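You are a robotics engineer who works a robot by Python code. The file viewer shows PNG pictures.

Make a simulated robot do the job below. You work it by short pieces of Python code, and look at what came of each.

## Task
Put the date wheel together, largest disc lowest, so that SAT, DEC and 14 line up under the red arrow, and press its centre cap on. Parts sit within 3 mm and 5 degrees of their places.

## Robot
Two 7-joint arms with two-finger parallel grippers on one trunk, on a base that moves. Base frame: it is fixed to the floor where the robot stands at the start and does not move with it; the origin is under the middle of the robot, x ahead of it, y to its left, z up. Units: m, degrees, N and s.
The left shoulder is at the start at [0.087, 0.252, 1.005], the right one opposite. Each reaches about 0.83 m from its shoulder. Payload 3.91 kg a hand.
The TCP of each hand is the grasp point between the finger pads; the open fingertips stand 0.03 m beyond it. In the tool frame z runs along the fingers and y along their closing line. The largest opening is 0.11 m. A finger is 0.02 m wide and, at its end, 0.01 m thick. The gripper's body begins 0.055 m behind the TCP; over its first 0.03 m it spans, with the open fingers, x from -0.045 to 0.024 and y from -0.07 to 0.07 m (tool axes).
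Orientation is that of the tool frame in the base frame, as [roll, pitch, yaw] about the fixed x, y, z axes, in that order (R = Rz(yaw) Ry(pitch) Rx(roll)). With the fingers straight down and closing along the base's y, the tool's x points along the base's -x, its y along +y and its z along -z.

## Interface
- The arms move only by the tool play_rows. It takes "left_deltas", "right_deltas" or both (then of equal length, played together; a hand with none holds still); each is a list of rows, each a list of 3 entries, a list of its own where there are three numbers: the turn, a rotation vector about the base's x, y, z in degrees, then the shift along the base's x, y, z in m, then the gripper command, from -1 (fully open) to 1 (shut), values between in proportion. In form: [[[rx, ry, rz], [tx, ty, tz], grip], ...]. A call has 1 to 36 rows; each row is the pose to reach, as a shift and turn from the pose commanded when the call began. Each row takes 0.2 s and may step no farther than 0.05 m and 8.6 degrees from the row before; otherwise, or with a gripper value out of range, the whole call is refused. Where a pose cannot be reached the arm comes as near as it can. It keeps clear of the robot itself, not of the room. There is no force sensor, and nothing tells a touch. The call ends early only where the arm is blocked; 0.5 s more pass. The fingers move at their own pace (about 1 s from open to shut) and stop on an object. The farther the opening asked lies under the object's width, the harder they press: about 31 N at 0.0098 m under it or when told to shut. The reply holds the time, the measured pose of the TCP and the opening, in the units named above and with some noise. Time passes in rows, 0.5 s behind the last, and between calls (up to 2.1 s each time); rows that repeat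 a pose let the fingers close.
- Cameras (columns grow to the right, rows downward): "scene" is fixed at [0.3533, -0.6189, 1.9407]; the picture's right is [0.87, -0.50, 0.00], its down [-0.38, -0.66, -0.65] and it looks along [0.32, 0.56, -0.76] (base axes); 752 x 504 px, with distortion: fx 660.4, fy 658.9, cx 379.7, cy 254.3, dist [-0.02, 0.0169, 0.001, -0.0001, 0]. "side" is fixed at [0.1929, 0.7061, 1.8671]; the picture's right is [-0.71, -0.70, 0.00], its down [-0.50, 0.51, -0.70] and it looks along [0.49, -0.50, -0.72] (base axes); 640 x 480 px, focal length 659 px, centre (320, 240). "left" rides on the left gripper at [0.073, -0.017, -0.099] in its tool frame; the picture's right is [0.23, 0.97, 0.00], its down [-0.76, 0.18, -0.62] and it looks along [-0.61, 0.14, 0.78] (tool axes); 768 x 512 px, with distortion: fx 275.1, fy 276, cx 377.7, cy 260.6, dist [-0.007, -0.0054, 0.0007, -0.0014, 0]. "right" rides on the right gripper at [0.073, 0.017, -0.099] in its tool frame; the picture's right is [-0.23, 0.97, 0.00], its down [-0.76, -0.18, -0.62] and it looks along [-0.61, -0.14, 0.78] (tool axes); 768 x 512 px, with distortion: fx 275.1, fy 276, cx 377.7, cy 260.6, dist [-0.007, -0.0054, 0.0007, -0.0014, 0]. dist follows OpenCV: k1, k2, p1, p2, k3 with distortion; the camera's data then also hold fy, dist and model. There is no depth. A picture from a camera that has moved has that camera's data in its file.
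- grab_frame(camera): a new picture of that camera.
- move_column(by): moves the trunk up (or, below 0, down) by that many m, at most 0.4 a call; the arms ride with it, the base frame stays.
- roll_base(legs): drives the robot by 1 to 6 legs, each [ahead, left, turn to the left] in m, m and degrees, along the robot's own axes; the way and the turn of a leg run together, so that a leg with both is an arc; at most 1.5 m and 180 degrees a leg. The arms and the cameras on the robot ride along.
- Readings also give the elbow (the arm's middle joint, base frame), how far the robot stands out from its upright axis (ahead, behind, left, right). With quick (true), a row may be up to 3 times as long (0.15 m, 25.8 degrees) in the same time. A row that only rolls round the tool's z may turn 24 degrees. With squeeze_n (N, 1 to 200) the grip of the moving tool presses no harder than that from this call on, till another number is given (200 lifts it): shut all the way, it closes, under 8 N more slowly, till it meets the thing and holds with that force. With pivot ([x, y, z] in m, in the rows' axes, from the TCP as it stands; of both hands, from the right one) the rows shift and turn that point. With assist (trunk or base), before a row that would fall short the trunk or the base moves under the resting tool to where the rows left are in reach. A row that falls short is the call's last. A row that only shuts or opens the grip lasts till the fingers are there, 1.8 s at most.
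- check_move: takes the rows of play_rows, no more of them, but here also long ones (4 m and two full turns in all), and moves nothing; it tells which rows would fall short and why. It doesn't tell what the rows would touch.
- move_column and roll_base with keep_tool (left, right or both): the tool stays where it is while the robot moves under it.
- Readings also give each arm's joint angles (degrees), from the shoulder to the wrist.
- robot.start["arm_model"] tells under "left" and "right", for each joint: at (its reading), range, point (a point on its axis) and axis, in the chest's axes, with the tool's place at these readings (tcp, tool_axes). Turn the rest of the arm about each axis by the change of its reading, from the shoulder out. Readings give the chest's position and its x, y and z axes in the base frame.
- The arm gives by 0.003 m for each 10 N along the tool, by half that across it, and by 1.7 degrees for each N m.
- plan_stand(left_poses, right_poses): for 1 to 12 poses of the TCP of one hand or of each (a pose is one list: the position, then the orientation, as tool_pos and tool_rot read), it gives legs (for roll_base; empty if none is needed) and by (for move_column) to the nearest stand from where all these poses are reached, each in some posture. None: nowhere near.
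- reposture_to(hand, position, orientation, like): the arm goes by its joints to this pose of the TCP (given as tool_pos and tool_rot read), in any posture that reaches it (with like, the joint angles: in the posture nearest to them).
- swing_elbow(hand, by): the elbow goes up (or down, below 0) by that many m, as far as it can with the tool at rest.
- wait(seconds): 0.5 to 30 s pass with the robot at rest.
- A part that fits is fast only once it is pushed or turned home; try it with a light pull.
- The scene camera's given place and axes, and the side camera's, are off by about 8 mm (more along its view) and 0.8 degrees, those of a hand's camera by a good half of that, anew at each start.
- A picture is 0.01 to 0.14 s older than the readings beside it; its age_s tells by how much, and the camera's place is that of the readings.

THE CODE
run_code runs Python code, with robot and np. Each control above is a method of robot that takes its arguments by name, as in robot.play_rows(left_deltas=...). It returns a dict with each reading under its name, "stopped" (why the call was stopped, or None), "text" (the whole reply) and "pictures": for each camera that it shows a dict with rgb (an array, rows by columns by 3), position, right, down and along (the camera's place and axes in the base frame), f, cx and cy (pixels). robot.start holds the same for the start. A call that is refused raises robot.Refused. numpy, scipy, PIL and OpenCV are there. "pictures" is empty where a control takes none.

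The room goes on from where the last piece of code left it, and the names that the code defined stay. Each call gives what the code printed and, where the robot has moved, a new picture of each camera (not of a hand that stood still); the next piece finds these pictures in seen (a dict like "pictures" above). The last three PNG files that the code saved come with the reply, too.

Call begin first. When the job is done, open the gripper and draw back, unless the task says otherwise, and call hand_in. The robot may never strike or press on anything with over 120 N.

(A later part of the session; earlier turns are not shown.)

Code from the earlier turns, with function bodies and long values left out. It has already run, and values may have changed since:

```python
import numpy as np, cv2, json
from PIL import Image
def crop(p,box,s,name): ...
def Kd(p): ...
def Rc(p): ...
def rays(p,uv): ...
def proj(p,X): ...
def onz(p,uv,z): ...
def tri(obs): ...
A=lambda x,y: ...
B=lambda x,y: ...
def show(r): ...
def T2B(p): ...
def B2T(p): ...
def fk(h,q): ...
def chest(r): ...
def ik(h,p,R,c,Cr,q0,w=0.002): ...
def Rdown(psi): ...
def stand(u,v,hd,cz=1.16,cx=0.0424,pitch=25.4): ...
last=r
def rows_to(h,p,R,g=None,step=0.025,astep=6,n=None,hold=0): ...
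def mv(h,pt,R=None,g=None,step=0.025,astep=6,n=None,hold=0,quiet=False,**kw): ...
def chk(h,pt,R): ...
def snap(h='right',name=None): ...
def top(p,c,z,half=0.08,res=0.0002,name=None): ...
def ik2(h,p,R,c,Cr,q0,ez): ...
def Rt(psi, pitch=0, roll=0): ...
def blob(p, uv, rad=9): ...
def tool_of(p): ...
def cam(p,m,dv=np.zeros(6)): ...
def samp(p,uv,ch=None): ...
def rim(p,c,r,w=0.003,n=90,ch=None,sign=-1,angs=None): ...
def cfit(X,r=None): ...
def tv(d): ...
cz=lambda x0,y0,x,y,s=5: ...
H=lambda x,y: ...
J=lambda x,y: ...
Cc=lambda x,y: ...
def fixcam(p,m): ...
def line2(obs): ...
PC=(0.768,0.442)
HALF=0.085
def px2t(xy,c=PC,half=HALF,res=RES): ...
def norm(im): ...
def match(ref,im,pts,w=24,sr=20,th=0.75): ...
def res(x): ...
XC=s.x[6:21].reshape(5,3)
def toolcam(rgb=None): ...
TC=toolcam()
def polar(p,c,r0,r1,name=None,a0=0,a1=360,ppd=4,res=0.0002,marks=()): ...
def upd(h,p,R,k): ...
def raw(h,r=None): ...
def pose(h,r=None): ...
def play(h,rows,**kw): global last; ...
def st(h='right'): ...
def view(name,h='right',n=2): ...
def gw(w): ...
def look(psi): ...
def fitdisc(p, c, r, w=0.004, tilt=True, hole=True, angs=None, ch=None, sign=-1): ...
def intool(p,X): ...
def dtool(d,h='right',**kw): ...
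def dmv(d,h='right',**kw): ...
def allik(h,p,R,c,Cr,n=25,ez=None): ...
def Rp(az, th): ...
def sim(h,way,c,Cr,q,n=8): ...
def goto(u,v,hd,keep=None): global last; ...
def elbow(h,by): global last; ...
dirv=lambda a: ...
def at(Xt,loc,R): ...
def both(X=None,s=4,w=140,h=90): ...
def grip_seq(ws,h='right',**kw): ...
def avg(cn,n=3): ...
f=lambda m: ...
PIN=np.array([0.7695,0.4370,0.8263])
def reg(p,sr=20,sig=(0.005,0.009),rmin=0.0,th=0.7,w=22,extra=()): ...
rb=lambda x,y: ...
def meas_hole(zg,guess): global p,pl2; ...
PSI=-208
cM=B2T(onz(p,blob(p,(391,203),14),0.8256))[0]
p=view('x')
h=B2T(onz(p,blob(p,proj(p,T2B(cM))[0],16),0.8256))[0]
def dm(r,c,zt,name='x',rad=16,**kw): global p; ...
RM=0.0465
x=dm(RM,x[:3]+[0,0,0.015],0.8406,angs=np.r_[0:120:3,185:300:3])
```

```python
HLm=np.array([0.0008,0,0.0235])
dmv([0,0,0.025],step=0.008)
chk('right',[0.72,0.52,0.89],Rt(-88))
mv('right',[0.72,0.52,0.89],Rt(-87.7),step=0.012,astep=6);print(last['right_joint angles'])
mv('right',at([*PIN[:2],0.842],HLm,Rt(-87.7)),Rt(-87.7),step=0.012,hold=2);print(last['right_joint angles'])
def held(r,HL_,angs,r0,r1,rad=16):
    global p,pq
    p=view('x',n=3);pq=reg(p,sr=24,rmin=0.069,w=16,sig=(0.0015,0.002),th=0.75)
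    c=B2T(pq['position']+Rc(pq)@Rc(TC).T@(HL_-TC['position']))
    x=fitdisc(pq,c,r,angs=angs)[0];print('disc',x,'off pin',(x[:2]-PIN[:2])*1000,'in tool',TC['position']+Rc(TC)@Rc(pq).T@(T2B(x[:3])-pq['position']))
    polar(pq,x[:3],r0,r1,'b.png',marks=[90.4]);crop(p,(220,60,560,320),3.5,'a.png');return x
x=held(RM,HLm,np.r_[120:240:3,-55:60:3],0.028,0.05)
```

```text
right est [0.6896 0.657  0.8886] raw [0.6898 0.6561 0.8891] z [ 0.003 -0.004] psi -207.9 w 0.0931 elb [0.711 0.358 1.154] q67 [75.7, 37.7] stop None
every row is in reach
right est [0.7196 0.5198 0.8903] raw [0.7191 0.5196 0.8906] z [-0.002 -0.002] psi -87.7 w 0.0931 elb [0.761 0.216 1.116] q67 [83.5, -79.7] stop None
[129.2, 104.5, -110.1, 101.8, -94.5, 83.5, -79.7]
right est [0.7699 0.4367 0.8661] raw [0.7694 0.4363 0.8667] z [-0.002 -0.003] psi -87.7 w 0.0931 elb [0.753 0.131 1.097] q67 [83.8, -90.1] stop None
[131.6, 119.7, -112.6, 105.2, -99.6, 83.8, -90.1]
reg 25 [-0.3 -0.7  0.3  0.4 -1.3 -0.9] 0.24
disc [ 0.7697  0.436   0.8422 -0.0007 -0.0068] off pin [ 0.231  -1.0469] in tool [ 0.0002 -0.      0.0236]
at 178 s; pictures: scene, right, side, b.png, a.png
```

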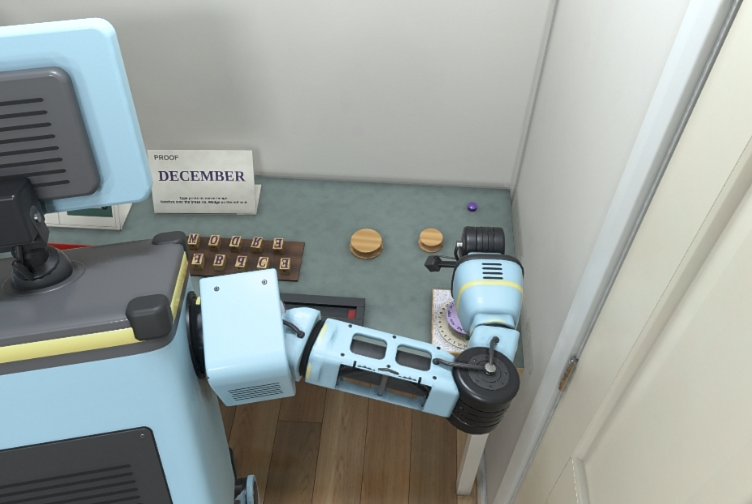

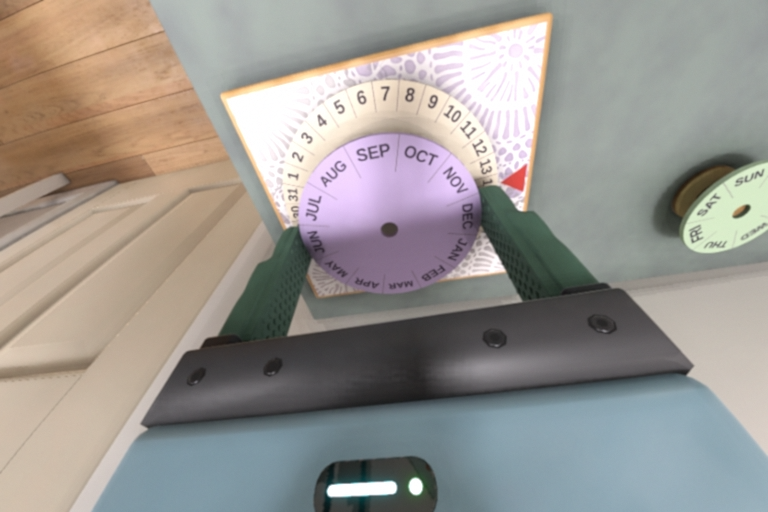

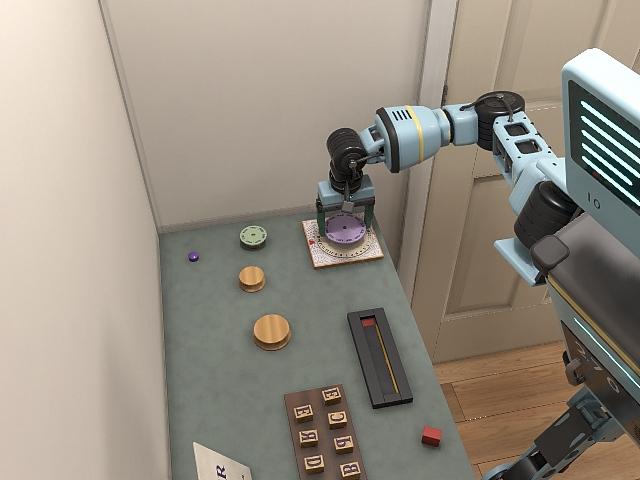

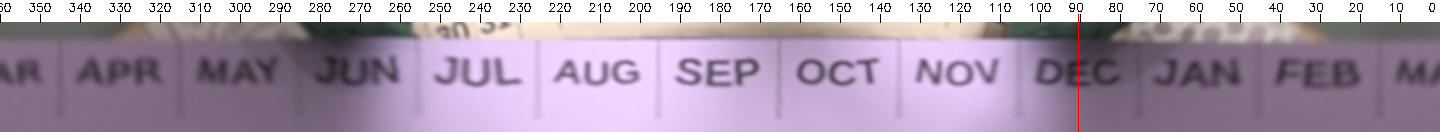

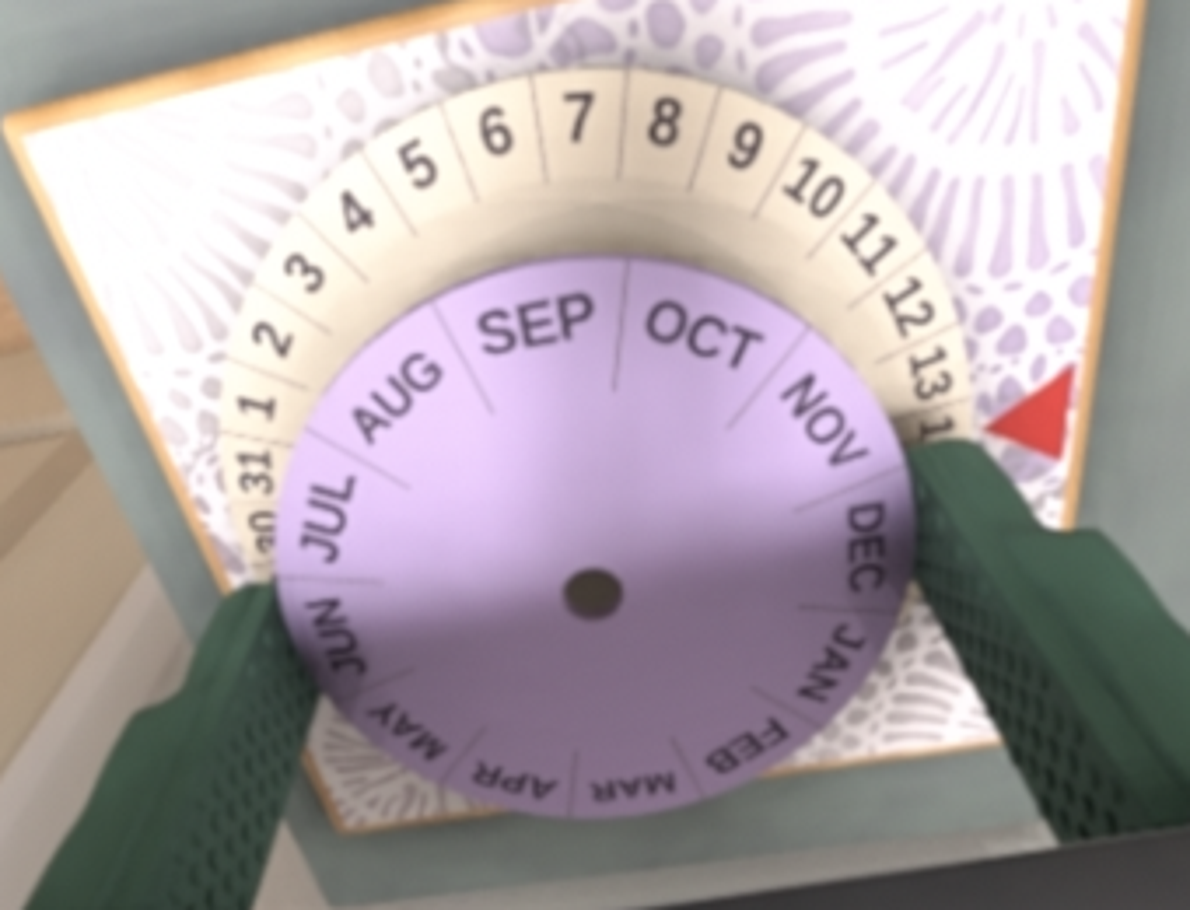

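```python
dmv([-0.0002,0.001,-0.0107],step=0.004,hold=2)
x=held(RM,HLm,np.r_[120:240:3,-55:60:3],0.028,0.05)
```

```text
right est [0.7698 0.4379 0.8546] raw [0.77   0.4374 0.8539] z [-0.002 -0.004] psi -87.7 w 0.0931 elb [0.752 0.134 1.098] q67 [81.4, -90.0] stop None
reg 28 [-0.3 -0.5 -0.3 -0.9 -0.9 -3.4] 0.23
disc [0.7703 0.4374 0.8302 0.0238 0.0175] off pin [0.7826 0.3885] in tool [ 0.0002 -0.      0.0233]
at 179 s; pictures: scene, right, side, b.png, a.png
```

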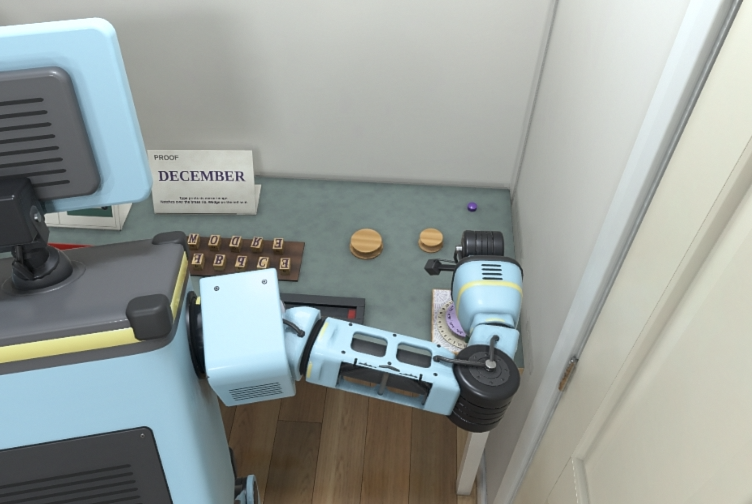

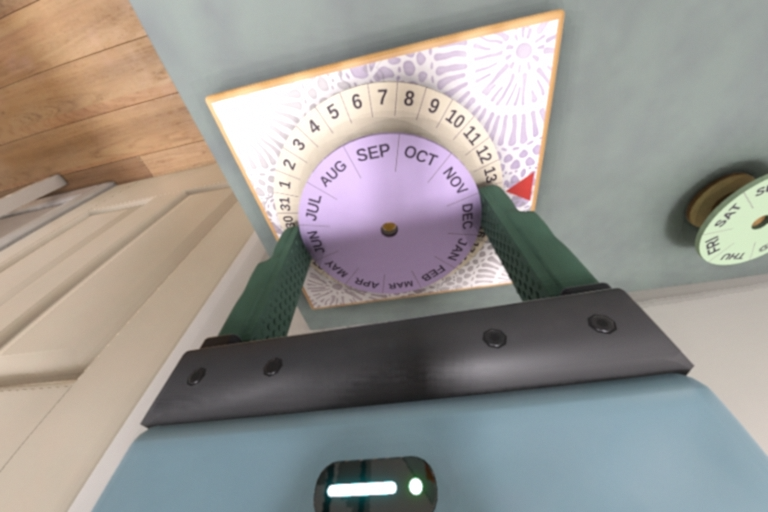

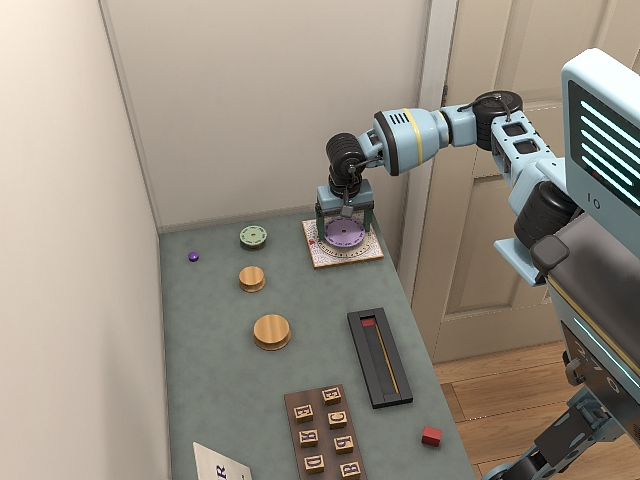

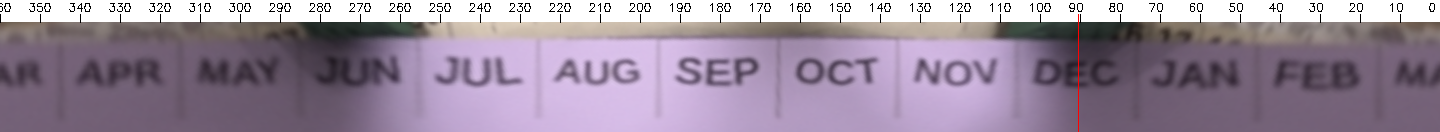

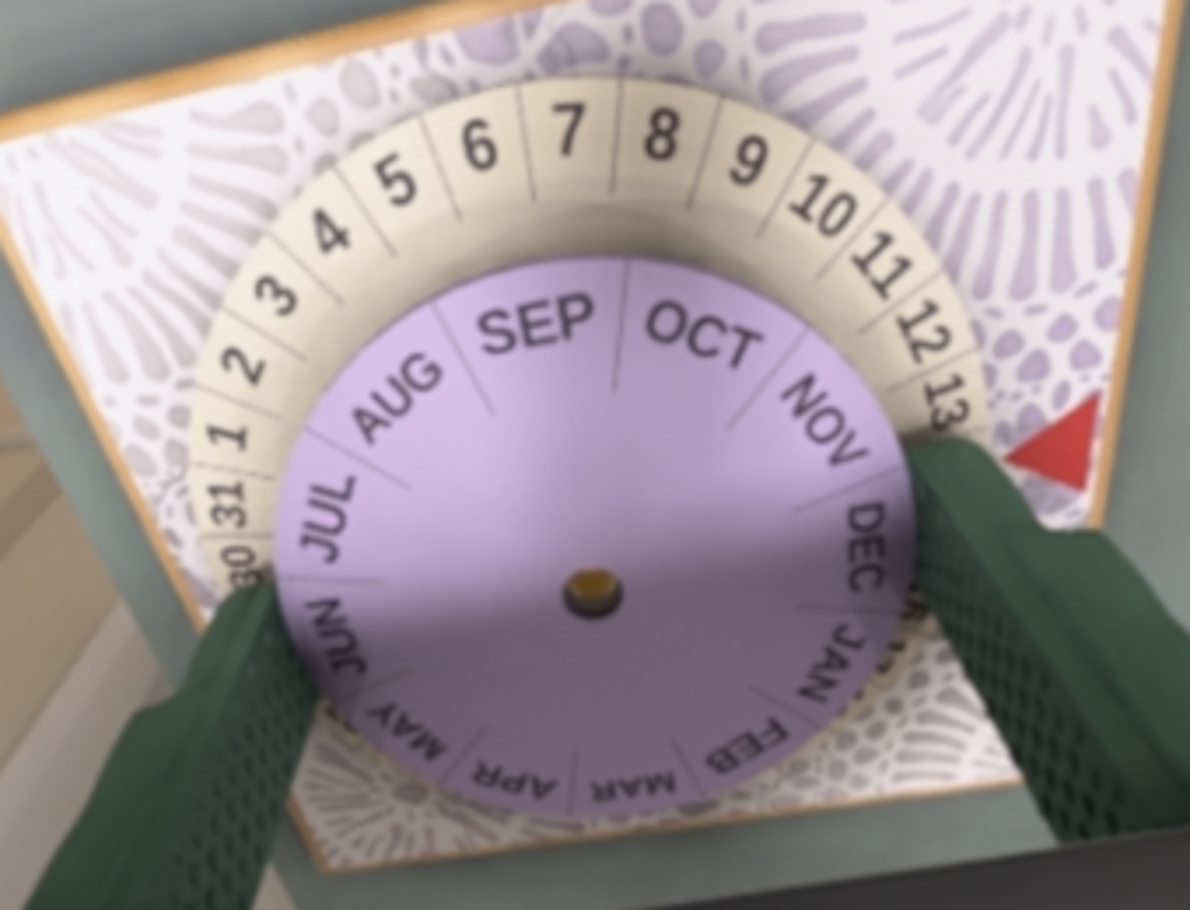

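```python
dmv([-0.0005,-0.0003,-0.0045],n=3,hold=2)
x=held(RM,HLm,np.r_[120:240:3,-55:60:3],0.028,0.05)
if abs(x[2]-0.8257)<0.002:
    dmv([0,0,0.8212-x[2]],n=3,hold=2)
    x=held(RM,HLm,np.r_[120:240:3,-55:60:3],0.028,0.05)
```

```text
right est [0.7695 0.4379 0.8496] raw [0.7683 0.4376 0.8505] z [-0.003 -0.004] psi -87.8 w 0.0931 elb [0.754 0.136 1.097] q67 [80.6, -89.8] stop None
reg 29 [ 0.3 -0.8  0.  -0.6 -0.5 -1.6] 0.27
disc [ 0.7689  0.4374  0.8262 -0.003  -0.0088] off pin [-0.5692  0.416 ] in tool [ 0.0003 -0.0001  0.0235]
right est [0.769  0.4379 0.8449] raw [0.7702 0.437  0.8458] z [-0.003 -0.005] psi -87.7 w 0.0931 elb [0.755 0.136 1.097] q67 [79.6, -89.8] stop None
reg 29 [-0.4 -0.7 -0.  -1.1 -0.2 -1.8] 0.24
disc [ 0.769   0.4375  0.8232 -0.017   0.0014] off pin [-0.496   0.4769] in tool [0.0008 0.0002 0.0214]
at 181 s; pictures: scene, right, side, b.png, a.png
```

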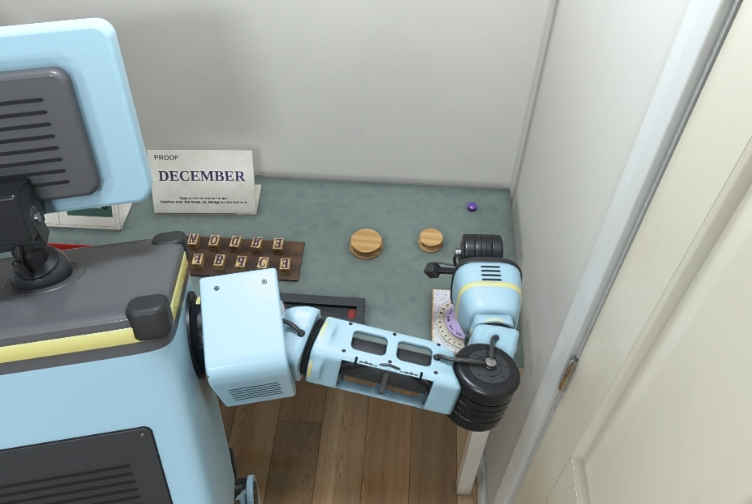

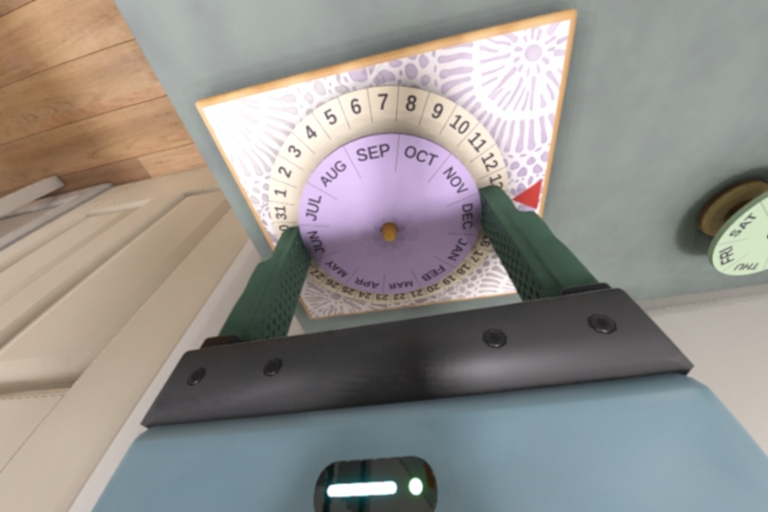

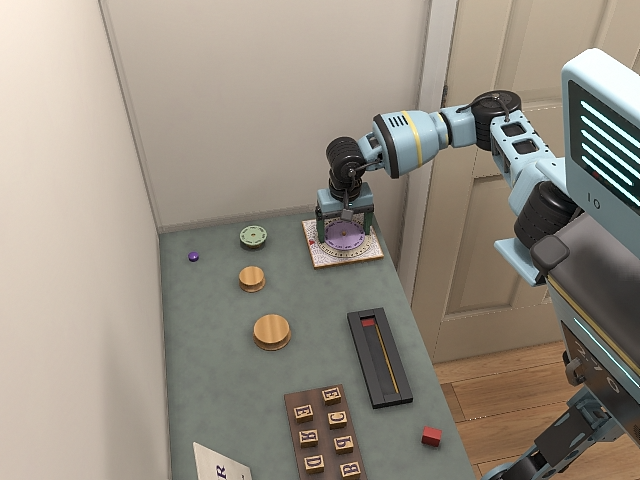

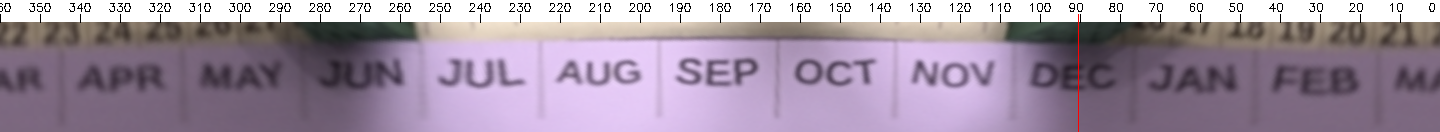

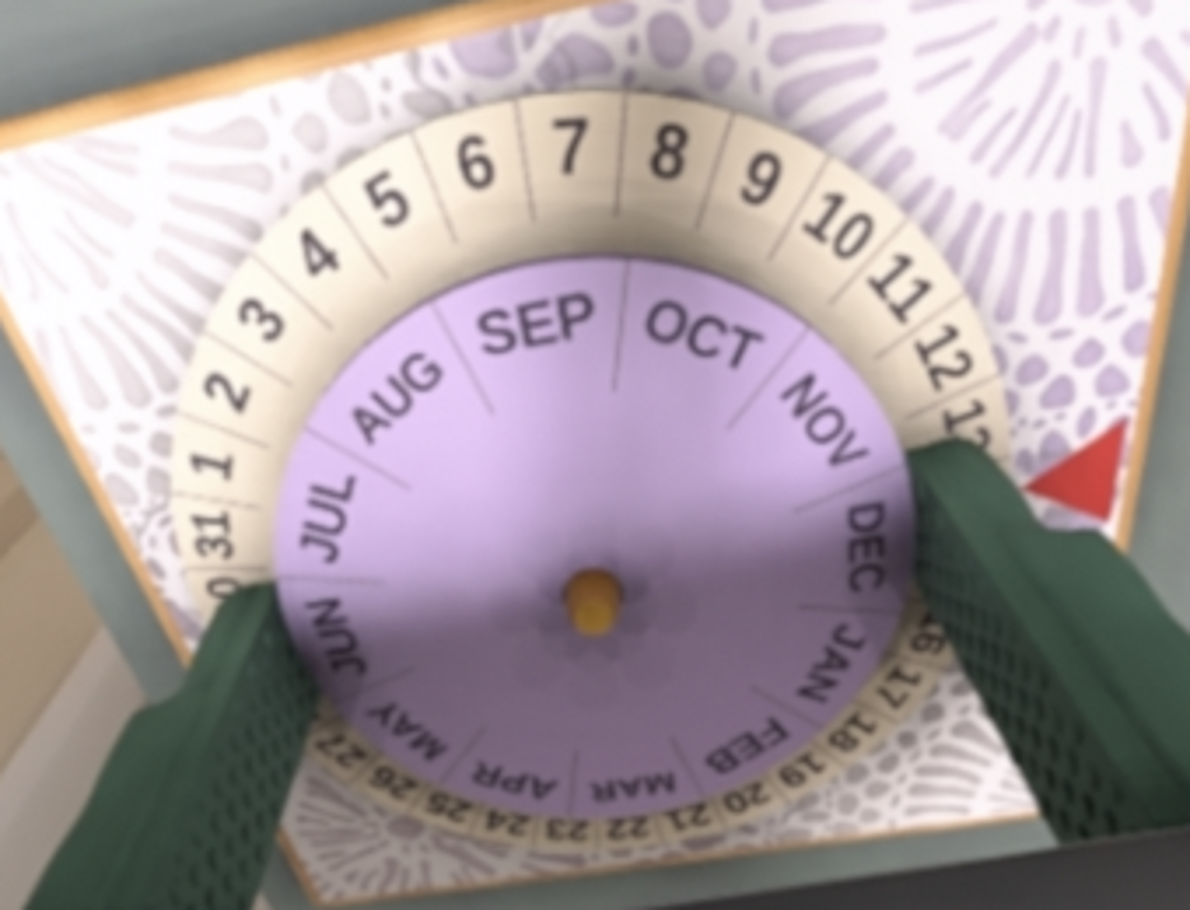

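```python
grip_seq([0.091,0.095,0.099,0.103,0.103,0.103])
dmv([0,0,0.03],step=0.006,hold=2)
def check(name='x',layers=((0.8133,0.047,0.075),(0.8163,0.03,0.05))):
    global p,pq
    p=view(name,n=3);pq=reg(p,sr=24,rmin=0.069,w=16,sig=(0.0015,0.002),th=0.75)
    Image.fromarray(np.vstack([polar(pq,[*PIN[:2],z],a,b,marks=[90.4]) for z,a,b in layers])).save('b.png');top(pq,PC,0.8163,HALF,0.0002,'a.png')
check()
```

```text
right est [0.7698 0.4379 0.8449] raw [0.7702 0.4368 0.8458] z [-0.003 -0.005] psi -87.7 w 0.1028 elb [0.755 0.136 1.097] q67 [79.6, -89.8] stop None
right est [0.7697 0.438  0.8752] raw [0.7696 0.4382 0.8764] z [-0.003 -0.005] psi -87.7 w 0.1028 elb [0.751 0.132 1.101] q67 [84.8, -90.0] stop None
reg 30 [ 0.2 -1.  -0.1 -0.3  0.1 -1.4] 0.27
at 185 s; pictures: scene, right, side, b.png, a.png
```

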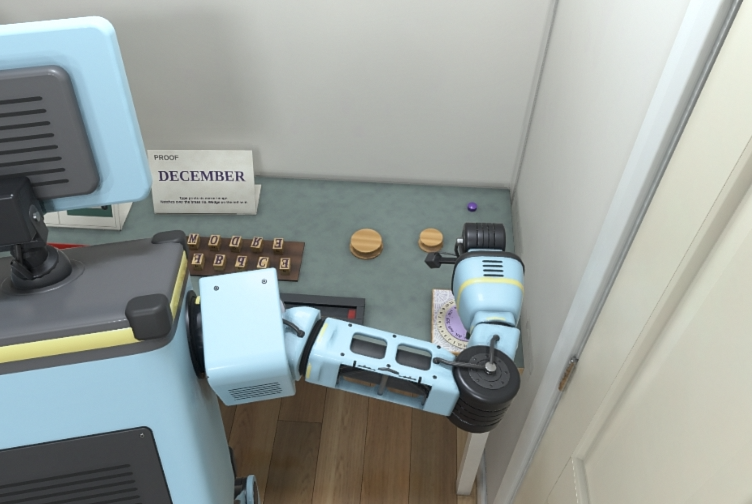

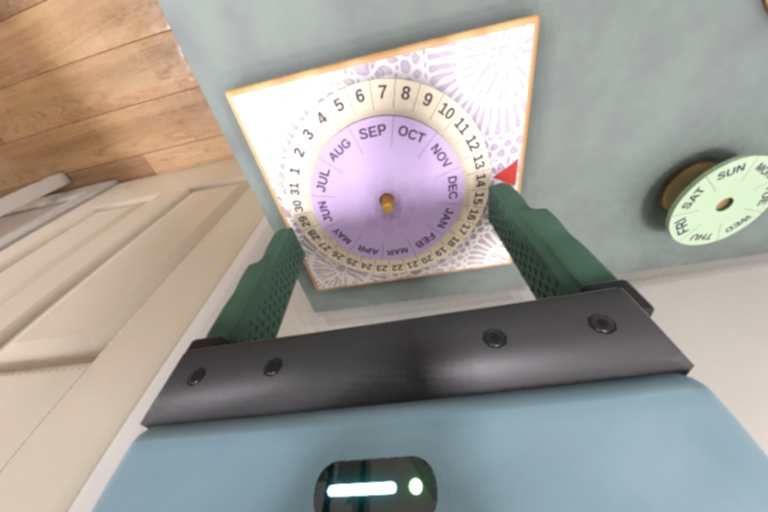

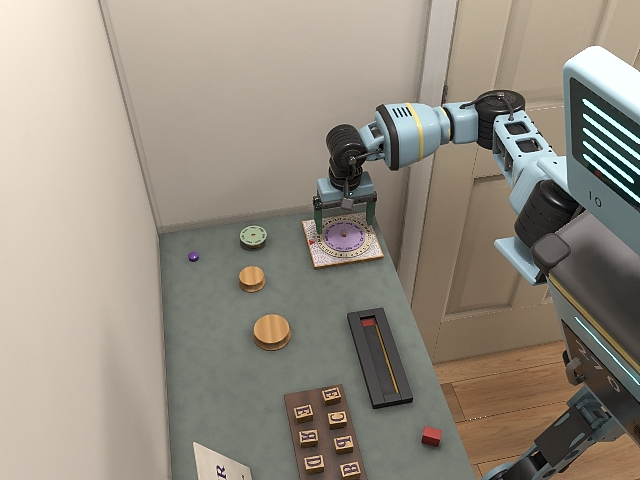

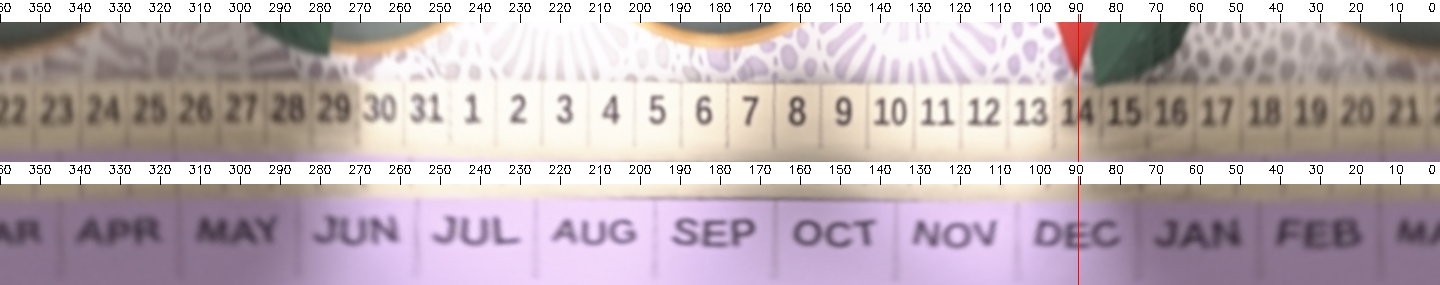

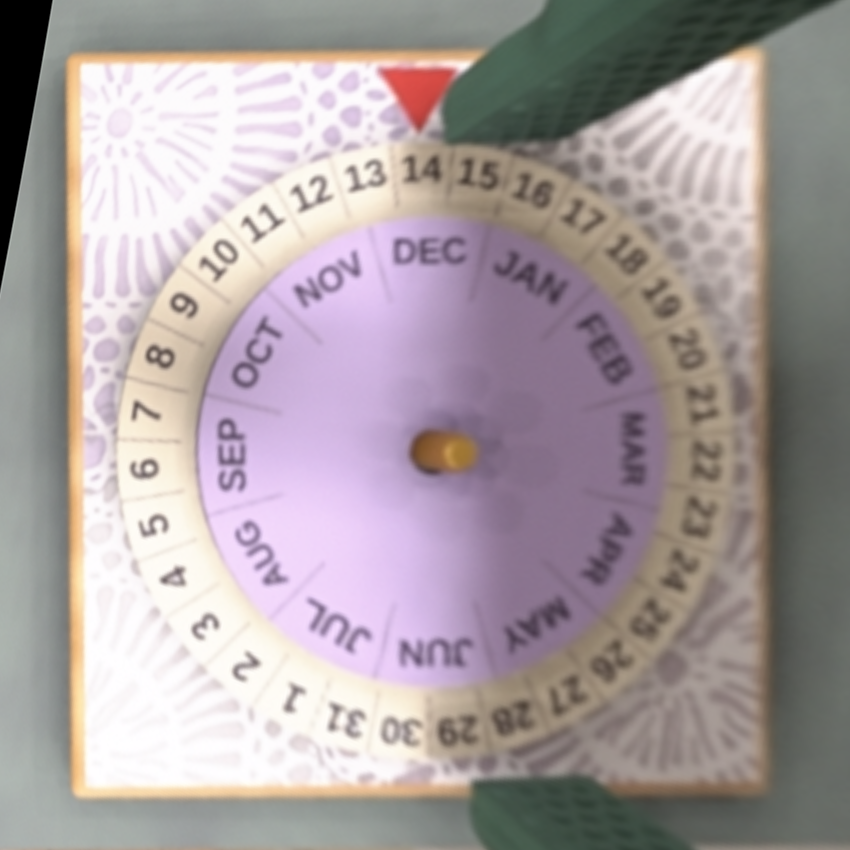

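```python
PSI=-45
dmv([-0.01,0.01,0.02],g=gw(0.078))
chk('right',[0.80,0.635,0.885],Rt(PSI))
mv('right',[0.79,0.62,0.89],Rt(PSI));print(last['right_joint angles'])
mv('right',[*XC[2][:2],0.868],Rt(PSI),step=0.01,hold=2)
RS=0.029
x=dm(RS,XC[2],0.8256)
polar(p,x[:3],0.012,0.032,'b.png');
```

```text
right est [0.7594 0.4479 0.8953] raw [0.7595 0.4465 0.8972] z [-0.002 -0.003] psi -87.7 w 0.0787 elb [0.754 0.138 1.093] q67 [88.2, -87.7] stop None
every row is in reach
right est [0.7897 0.6204 0.8901] raw [0.7894 0.6208 0.8902] z [-0.001  0.002] psi -44.9 w 0.0787 elb [0.73  0.323 1.145] q67 [77.5, -141.0] stop None
[124.1, 84.8, -112.1, 65.2, -83.2, 77.5, -141.0]
right est [0.8031 0.6356 0.868 ] raw [0.8032 0.6357 0.8679] z [0.002 0.001] psi -45.0 w 0.0787 elb [0.715 0.351 1.142] q67 [72.2, -146.5] stop None
fit [0.8027 0.6351 0.8272 0.0129 0.0173] 0.86 tool [ 0.0007 -0.0002  0.0403] | hole [0.8038 0.6359 0.8256] tool [-0.0007 -0.0004  0.042 ]
at 189 s; pictures: scene, right, side, b.png
```

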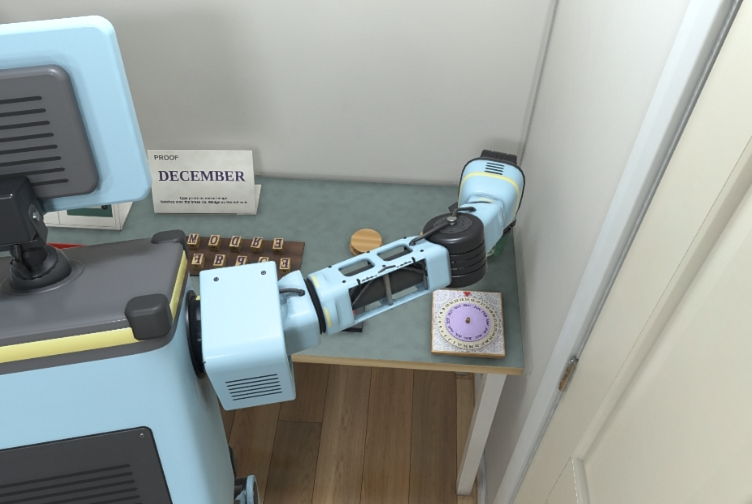

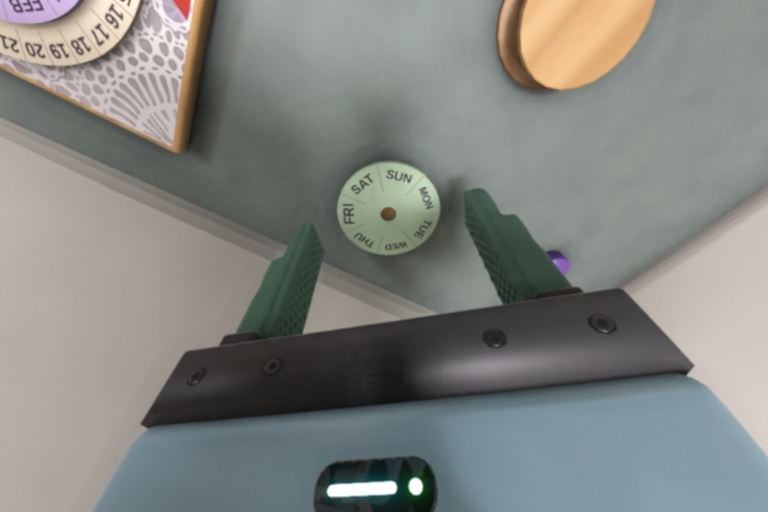

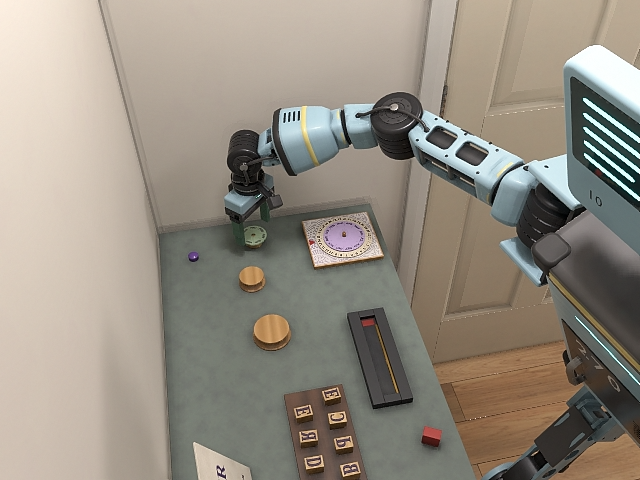

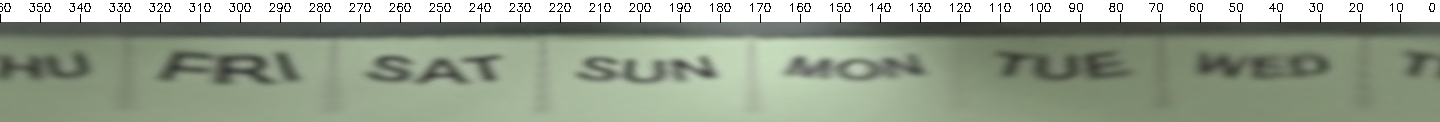

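```python
RS=0.0294
mv('right',[0.8037,0.6359,0.849],Rt(PSI),step=0.006,hold=2)
x=dm(RS,[0.8037,0.6359,0.8256],0.8256)
e=intool(p,x[:3])-[0.0005,0,0.0238];print(e)
if np.linalg.norm(e)<0.005:
    dtool(e*[1,1,0.5],n=2,hold=2);x=dm(RS,x[:3],0.8256)
    grip_seq([0.072,0.066,0.062,0.058,0.054,0.051,0.051,0.051],squeeze_n=15)
    aS=np.r_[-15:105:3,165:285:3]
    x=dm(RS,x[:3],0.8256,angs=aS)
    dmv([0,0,0.015],step=0.003,hold=2)
    x=dm(RS,x[:3]+[0,0,0.015],0.8406,angs=aS)
crop(p,(260,130,520,320),4.5,'a.png')
```

```text
right est [0.804  0.6359 0.8494] raw [0.805  0.6359 0.8505] z [ 0.001 -0.   ] psi -45.1 w 0.0787 elb [0.71  0.357 1.138] q67 [69.9, -148.0] stop None
fit [0.8035 0.6364 0.8249 0.0138 0.0201] 0.78 tool [-0.0001  0.0011  0.0244] | hole [0.8034 0.6364 0.8256] tool [-0.0001  0.0011  0.0237]
[-0.0006  0.0011  0.0006]
right est [0.8038 0.6364 0.8489] raw [0.8038 0.6353 0.8486] z [ 0.001 -0.   ] psi -45.1 w 0.0787 elb [0.71  0.357 1.138] q67 [69.8, -147.9] stop None
fit [0.8034 0.6364 0.8248 0.0193 0.0199] 0.81 tool [-0.0001  0.0007  0.0237] | hole [0.8034 0.6364 0.8256] tool [-0.0001  0.0007  0.0229]
right est [0.8038 0.6357 0.8486] raw [0.8038 0.6353 0.8488] z [ 0.002 -0.001] psi -45.1 w 0.0581 elb [0.71  0.357 1.138] q67 [69.8, -148.0] stop None
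fit [0.8045 0.6357 0.8231 0.0297 0.0498] 0.83 tool [-0.0008 -0.0003  0.0253] | hole [0.8038 0.6353 0.8256] tool [ 0.     -0.0001  0.0228]
right est [0.8042 0.6356 0.8635] raw [0.8057 0.6362 0.8638] z [ 0.002 -0.001] psi -45.1 w 0.0581 elb [0.711 0.358 1.14 ] q67 [72.2, -147.5] stop None
fit [0.8051 0.6361 0.8388 0.0286 0.0314] 1.01 tool [-0.0006 -0.0003  0.0248] | hole [0.8044 0.6357 0.8406] tool [ 0.0002 -0.      0.023 ]
at 196 s; pictures: scene, right, side, a.png
```

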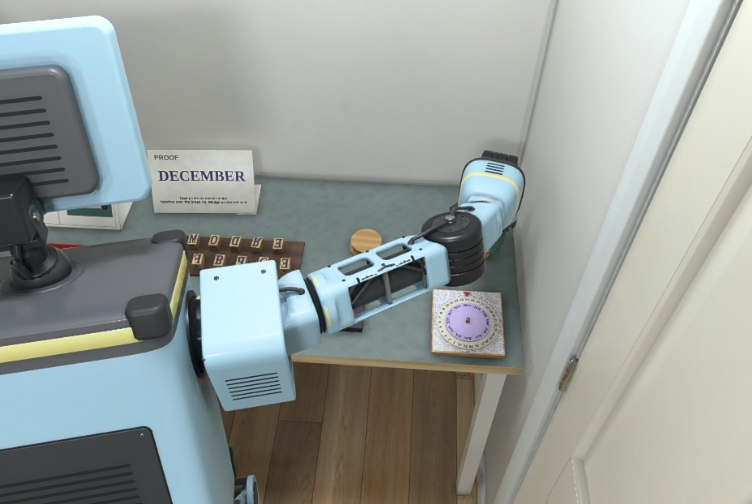

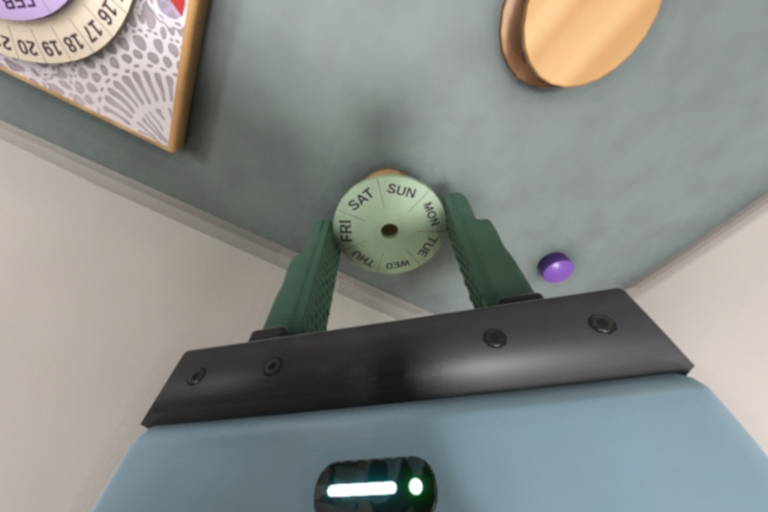

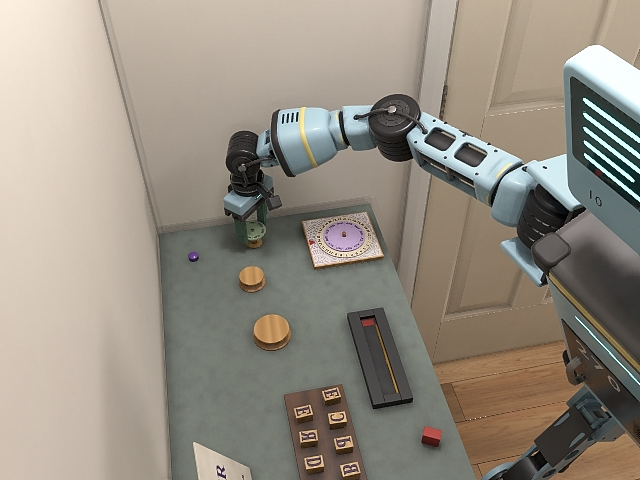

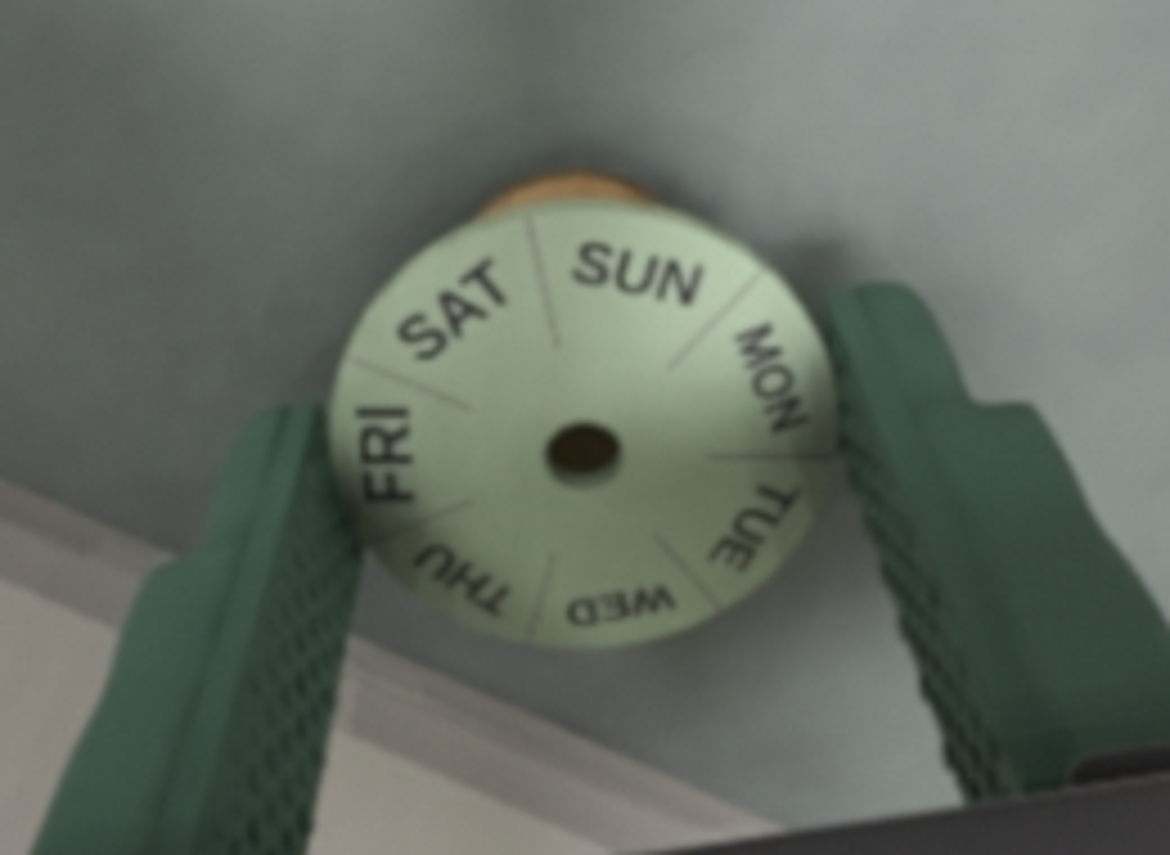

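```python
def hole_tool(p,guess,zt=0.0235):
    hu=blob(p,guess,16);r_=rays(TC,hu)[0];return TC['position']+r_*(zt-TC['position'][2])/r_[2],hu
HLs,hu=hole_tool(p,(389.5,231));print(HLs,hu)
dmv([-0.01,-0.005,0.028],step=0.008)
mv('right',[0.74,0.55,0.89],Rt(-115),step=0.012,astep=6)
mv('right',[0.745,0.47,0.89],Rt(-205),step=0.012,astep=6);print(last['right_joint angles'])
mv('right',at([*PIN[:2],0.842],HLs,Rt(-205)),Rt(-205),step=0.01,hold=2)
def held2(HL_,r0,r1):
    global p,pq
    p=view('x',n=3);pq=reg(p,sr=24,rmin=0.069,w=16,sig=(0.0015,0.002),th=0.75)
    c=B2T(pq['position']+Rc(pq)@Rc(TC).T@(HL_-TC['position']));print('centre',c,'off pin',(c[:2]-PIN[:2])*1000,'hole px',np.round(blob(p,(389.5,231),16),2))
    polar(pq,c,r0,r1,'b.png',marks=[90.4]);crop(p,(260,100,520,320),4.5,'a.png');return c
x=held2(HLs,0.012,0.032)
```

```text
[-0.0001 -0.0001  0.0235] (np.float64(389.09111556446226), np.float64(230.1692718770875))
right est [0.7945 0.631  0.8915] raw [0.7944 0.6313 0.8912] z [ 0.001 -0.001] psi -45.1 w 0.0581 elb [0.722 0.336 1.147] q67 [76.9, -143.3] stop None
right est [0.7401 0.5505 0.89  ] raw [0.7403 0.5511 0.8899] z [0.    0.001] psi -114.9 w 0.0581 elb [0.752 0.243 1.125] q67 [82.2, -57.0] stop None
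right est [0.7445 0.4698 0.8907] raw [0.7439 0.4696 0.8915] z [-0.001  0.002] psi -205.1 w 0.0581 elb [0.756 0.163 1.107] q67 [85.5, 33.1] stop None
[127.8, 114.4, -105.9, 107.0, -96.1, 85.5, 33.1]
right est [0.7699 0.4373 0.8659] raw [0.7705 0.4378 0.8669] z [ 0. -0.] psi -205.0 w 0.0581 elb [0.752 0.132 1.1  ] q67 [82.6, 27.6] stop None
reg 28 [-0.2 -0.5  0.5 -2.5  2.1  0.2] 0.27
centre [0.7704 0.4373 0.8427] off pin [0.9178 0.2518] hole px [389.26 230.88]
at 206 s; pictures: scene, right, side, b.png, a.png
```

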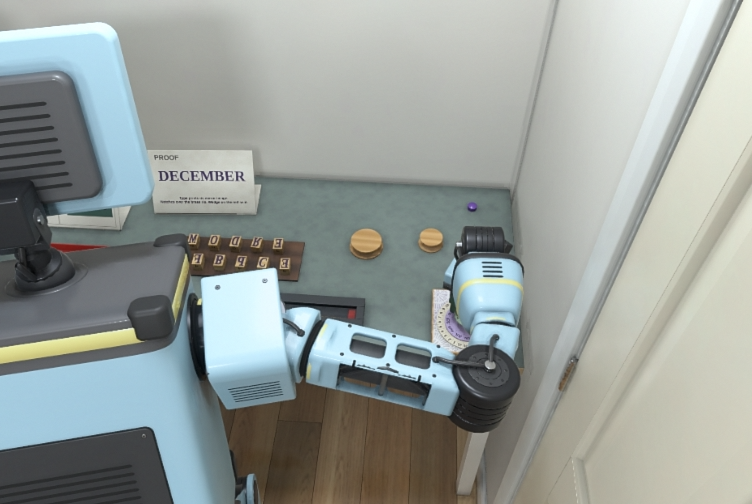

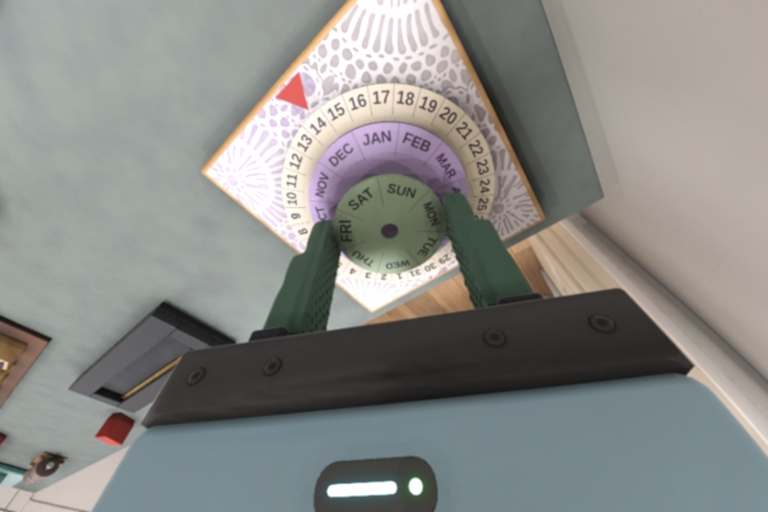

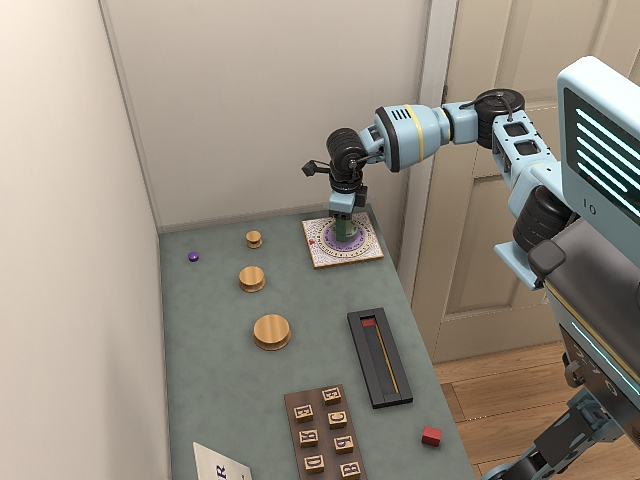

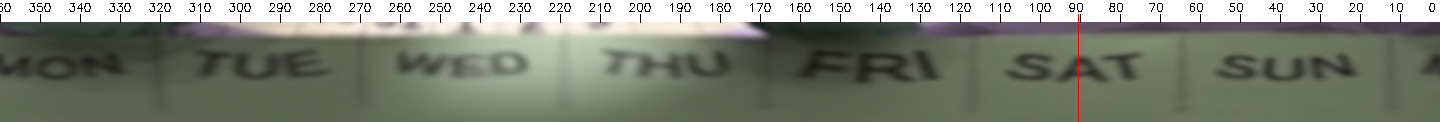

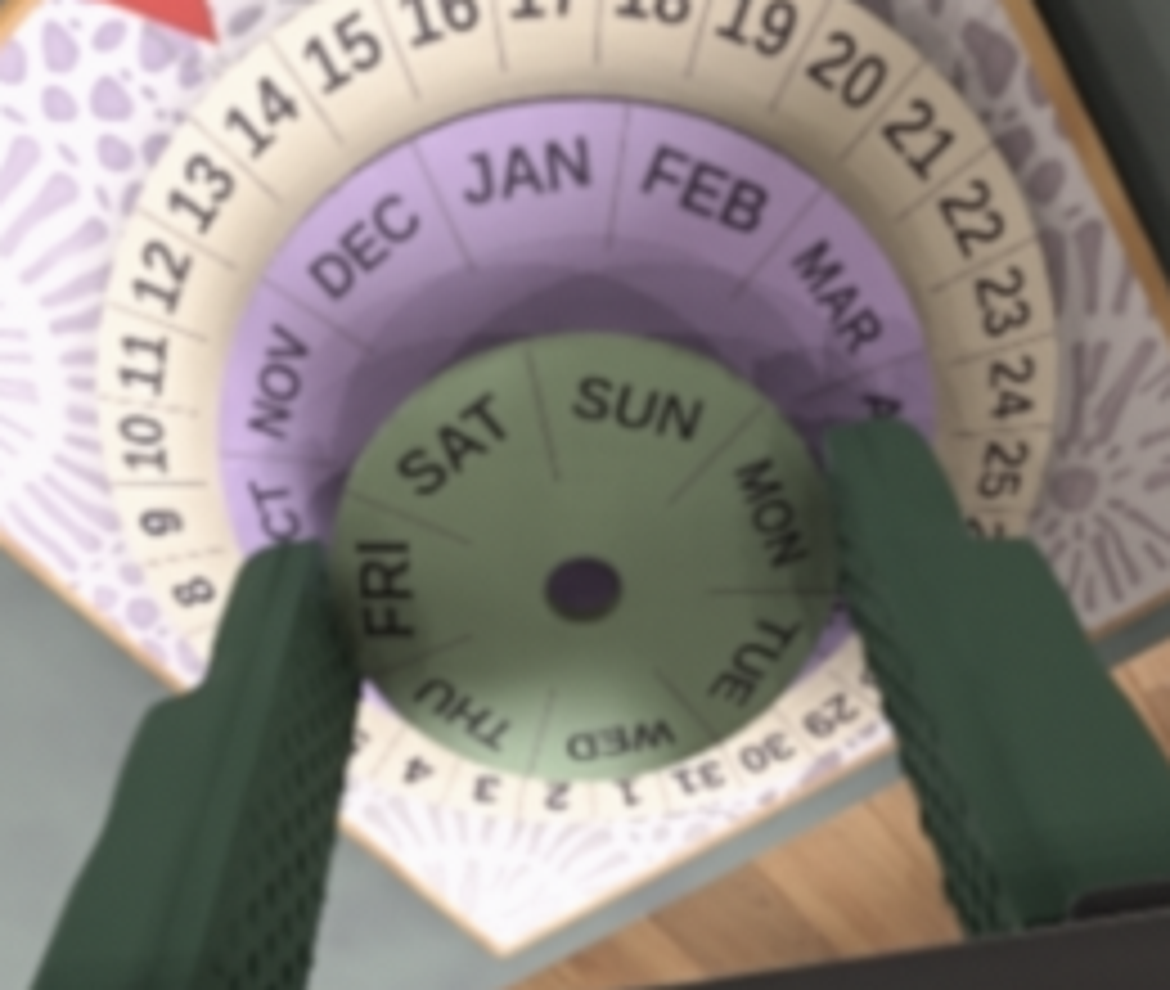

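```python
HLs,hu=hole_tool(p,(389.5,231))
x=B2T(pq['position']+Rc(pq)@Rc(TC).T@(HLs-TC['position']))
dmv([*(PIN[:2]-x[:2]),0.8312-x[2]],step=0.004,hold=2)
x=held2(HLs,0.012,0.032)
```

```text
right est [0.7695 0.4381 0.8542] raw [0.7689 0.437  0.8546] z [ 0.001 -0.   ] psi -204.9 w 0.0581 elb [0.755 0.135 1.102] q67 [80.3, 27.7] stop None
reg 21 [ 0.3 -0.6 -0.2 -4.8  0.7 -0.2] 0.39
centre [0.7698 0.4368 0.8306] off pin [ 0.3049 -0.2023] hole px [389.23 230.81]
at 207 s; pictures: scene, right, side, b.png, a.png
```

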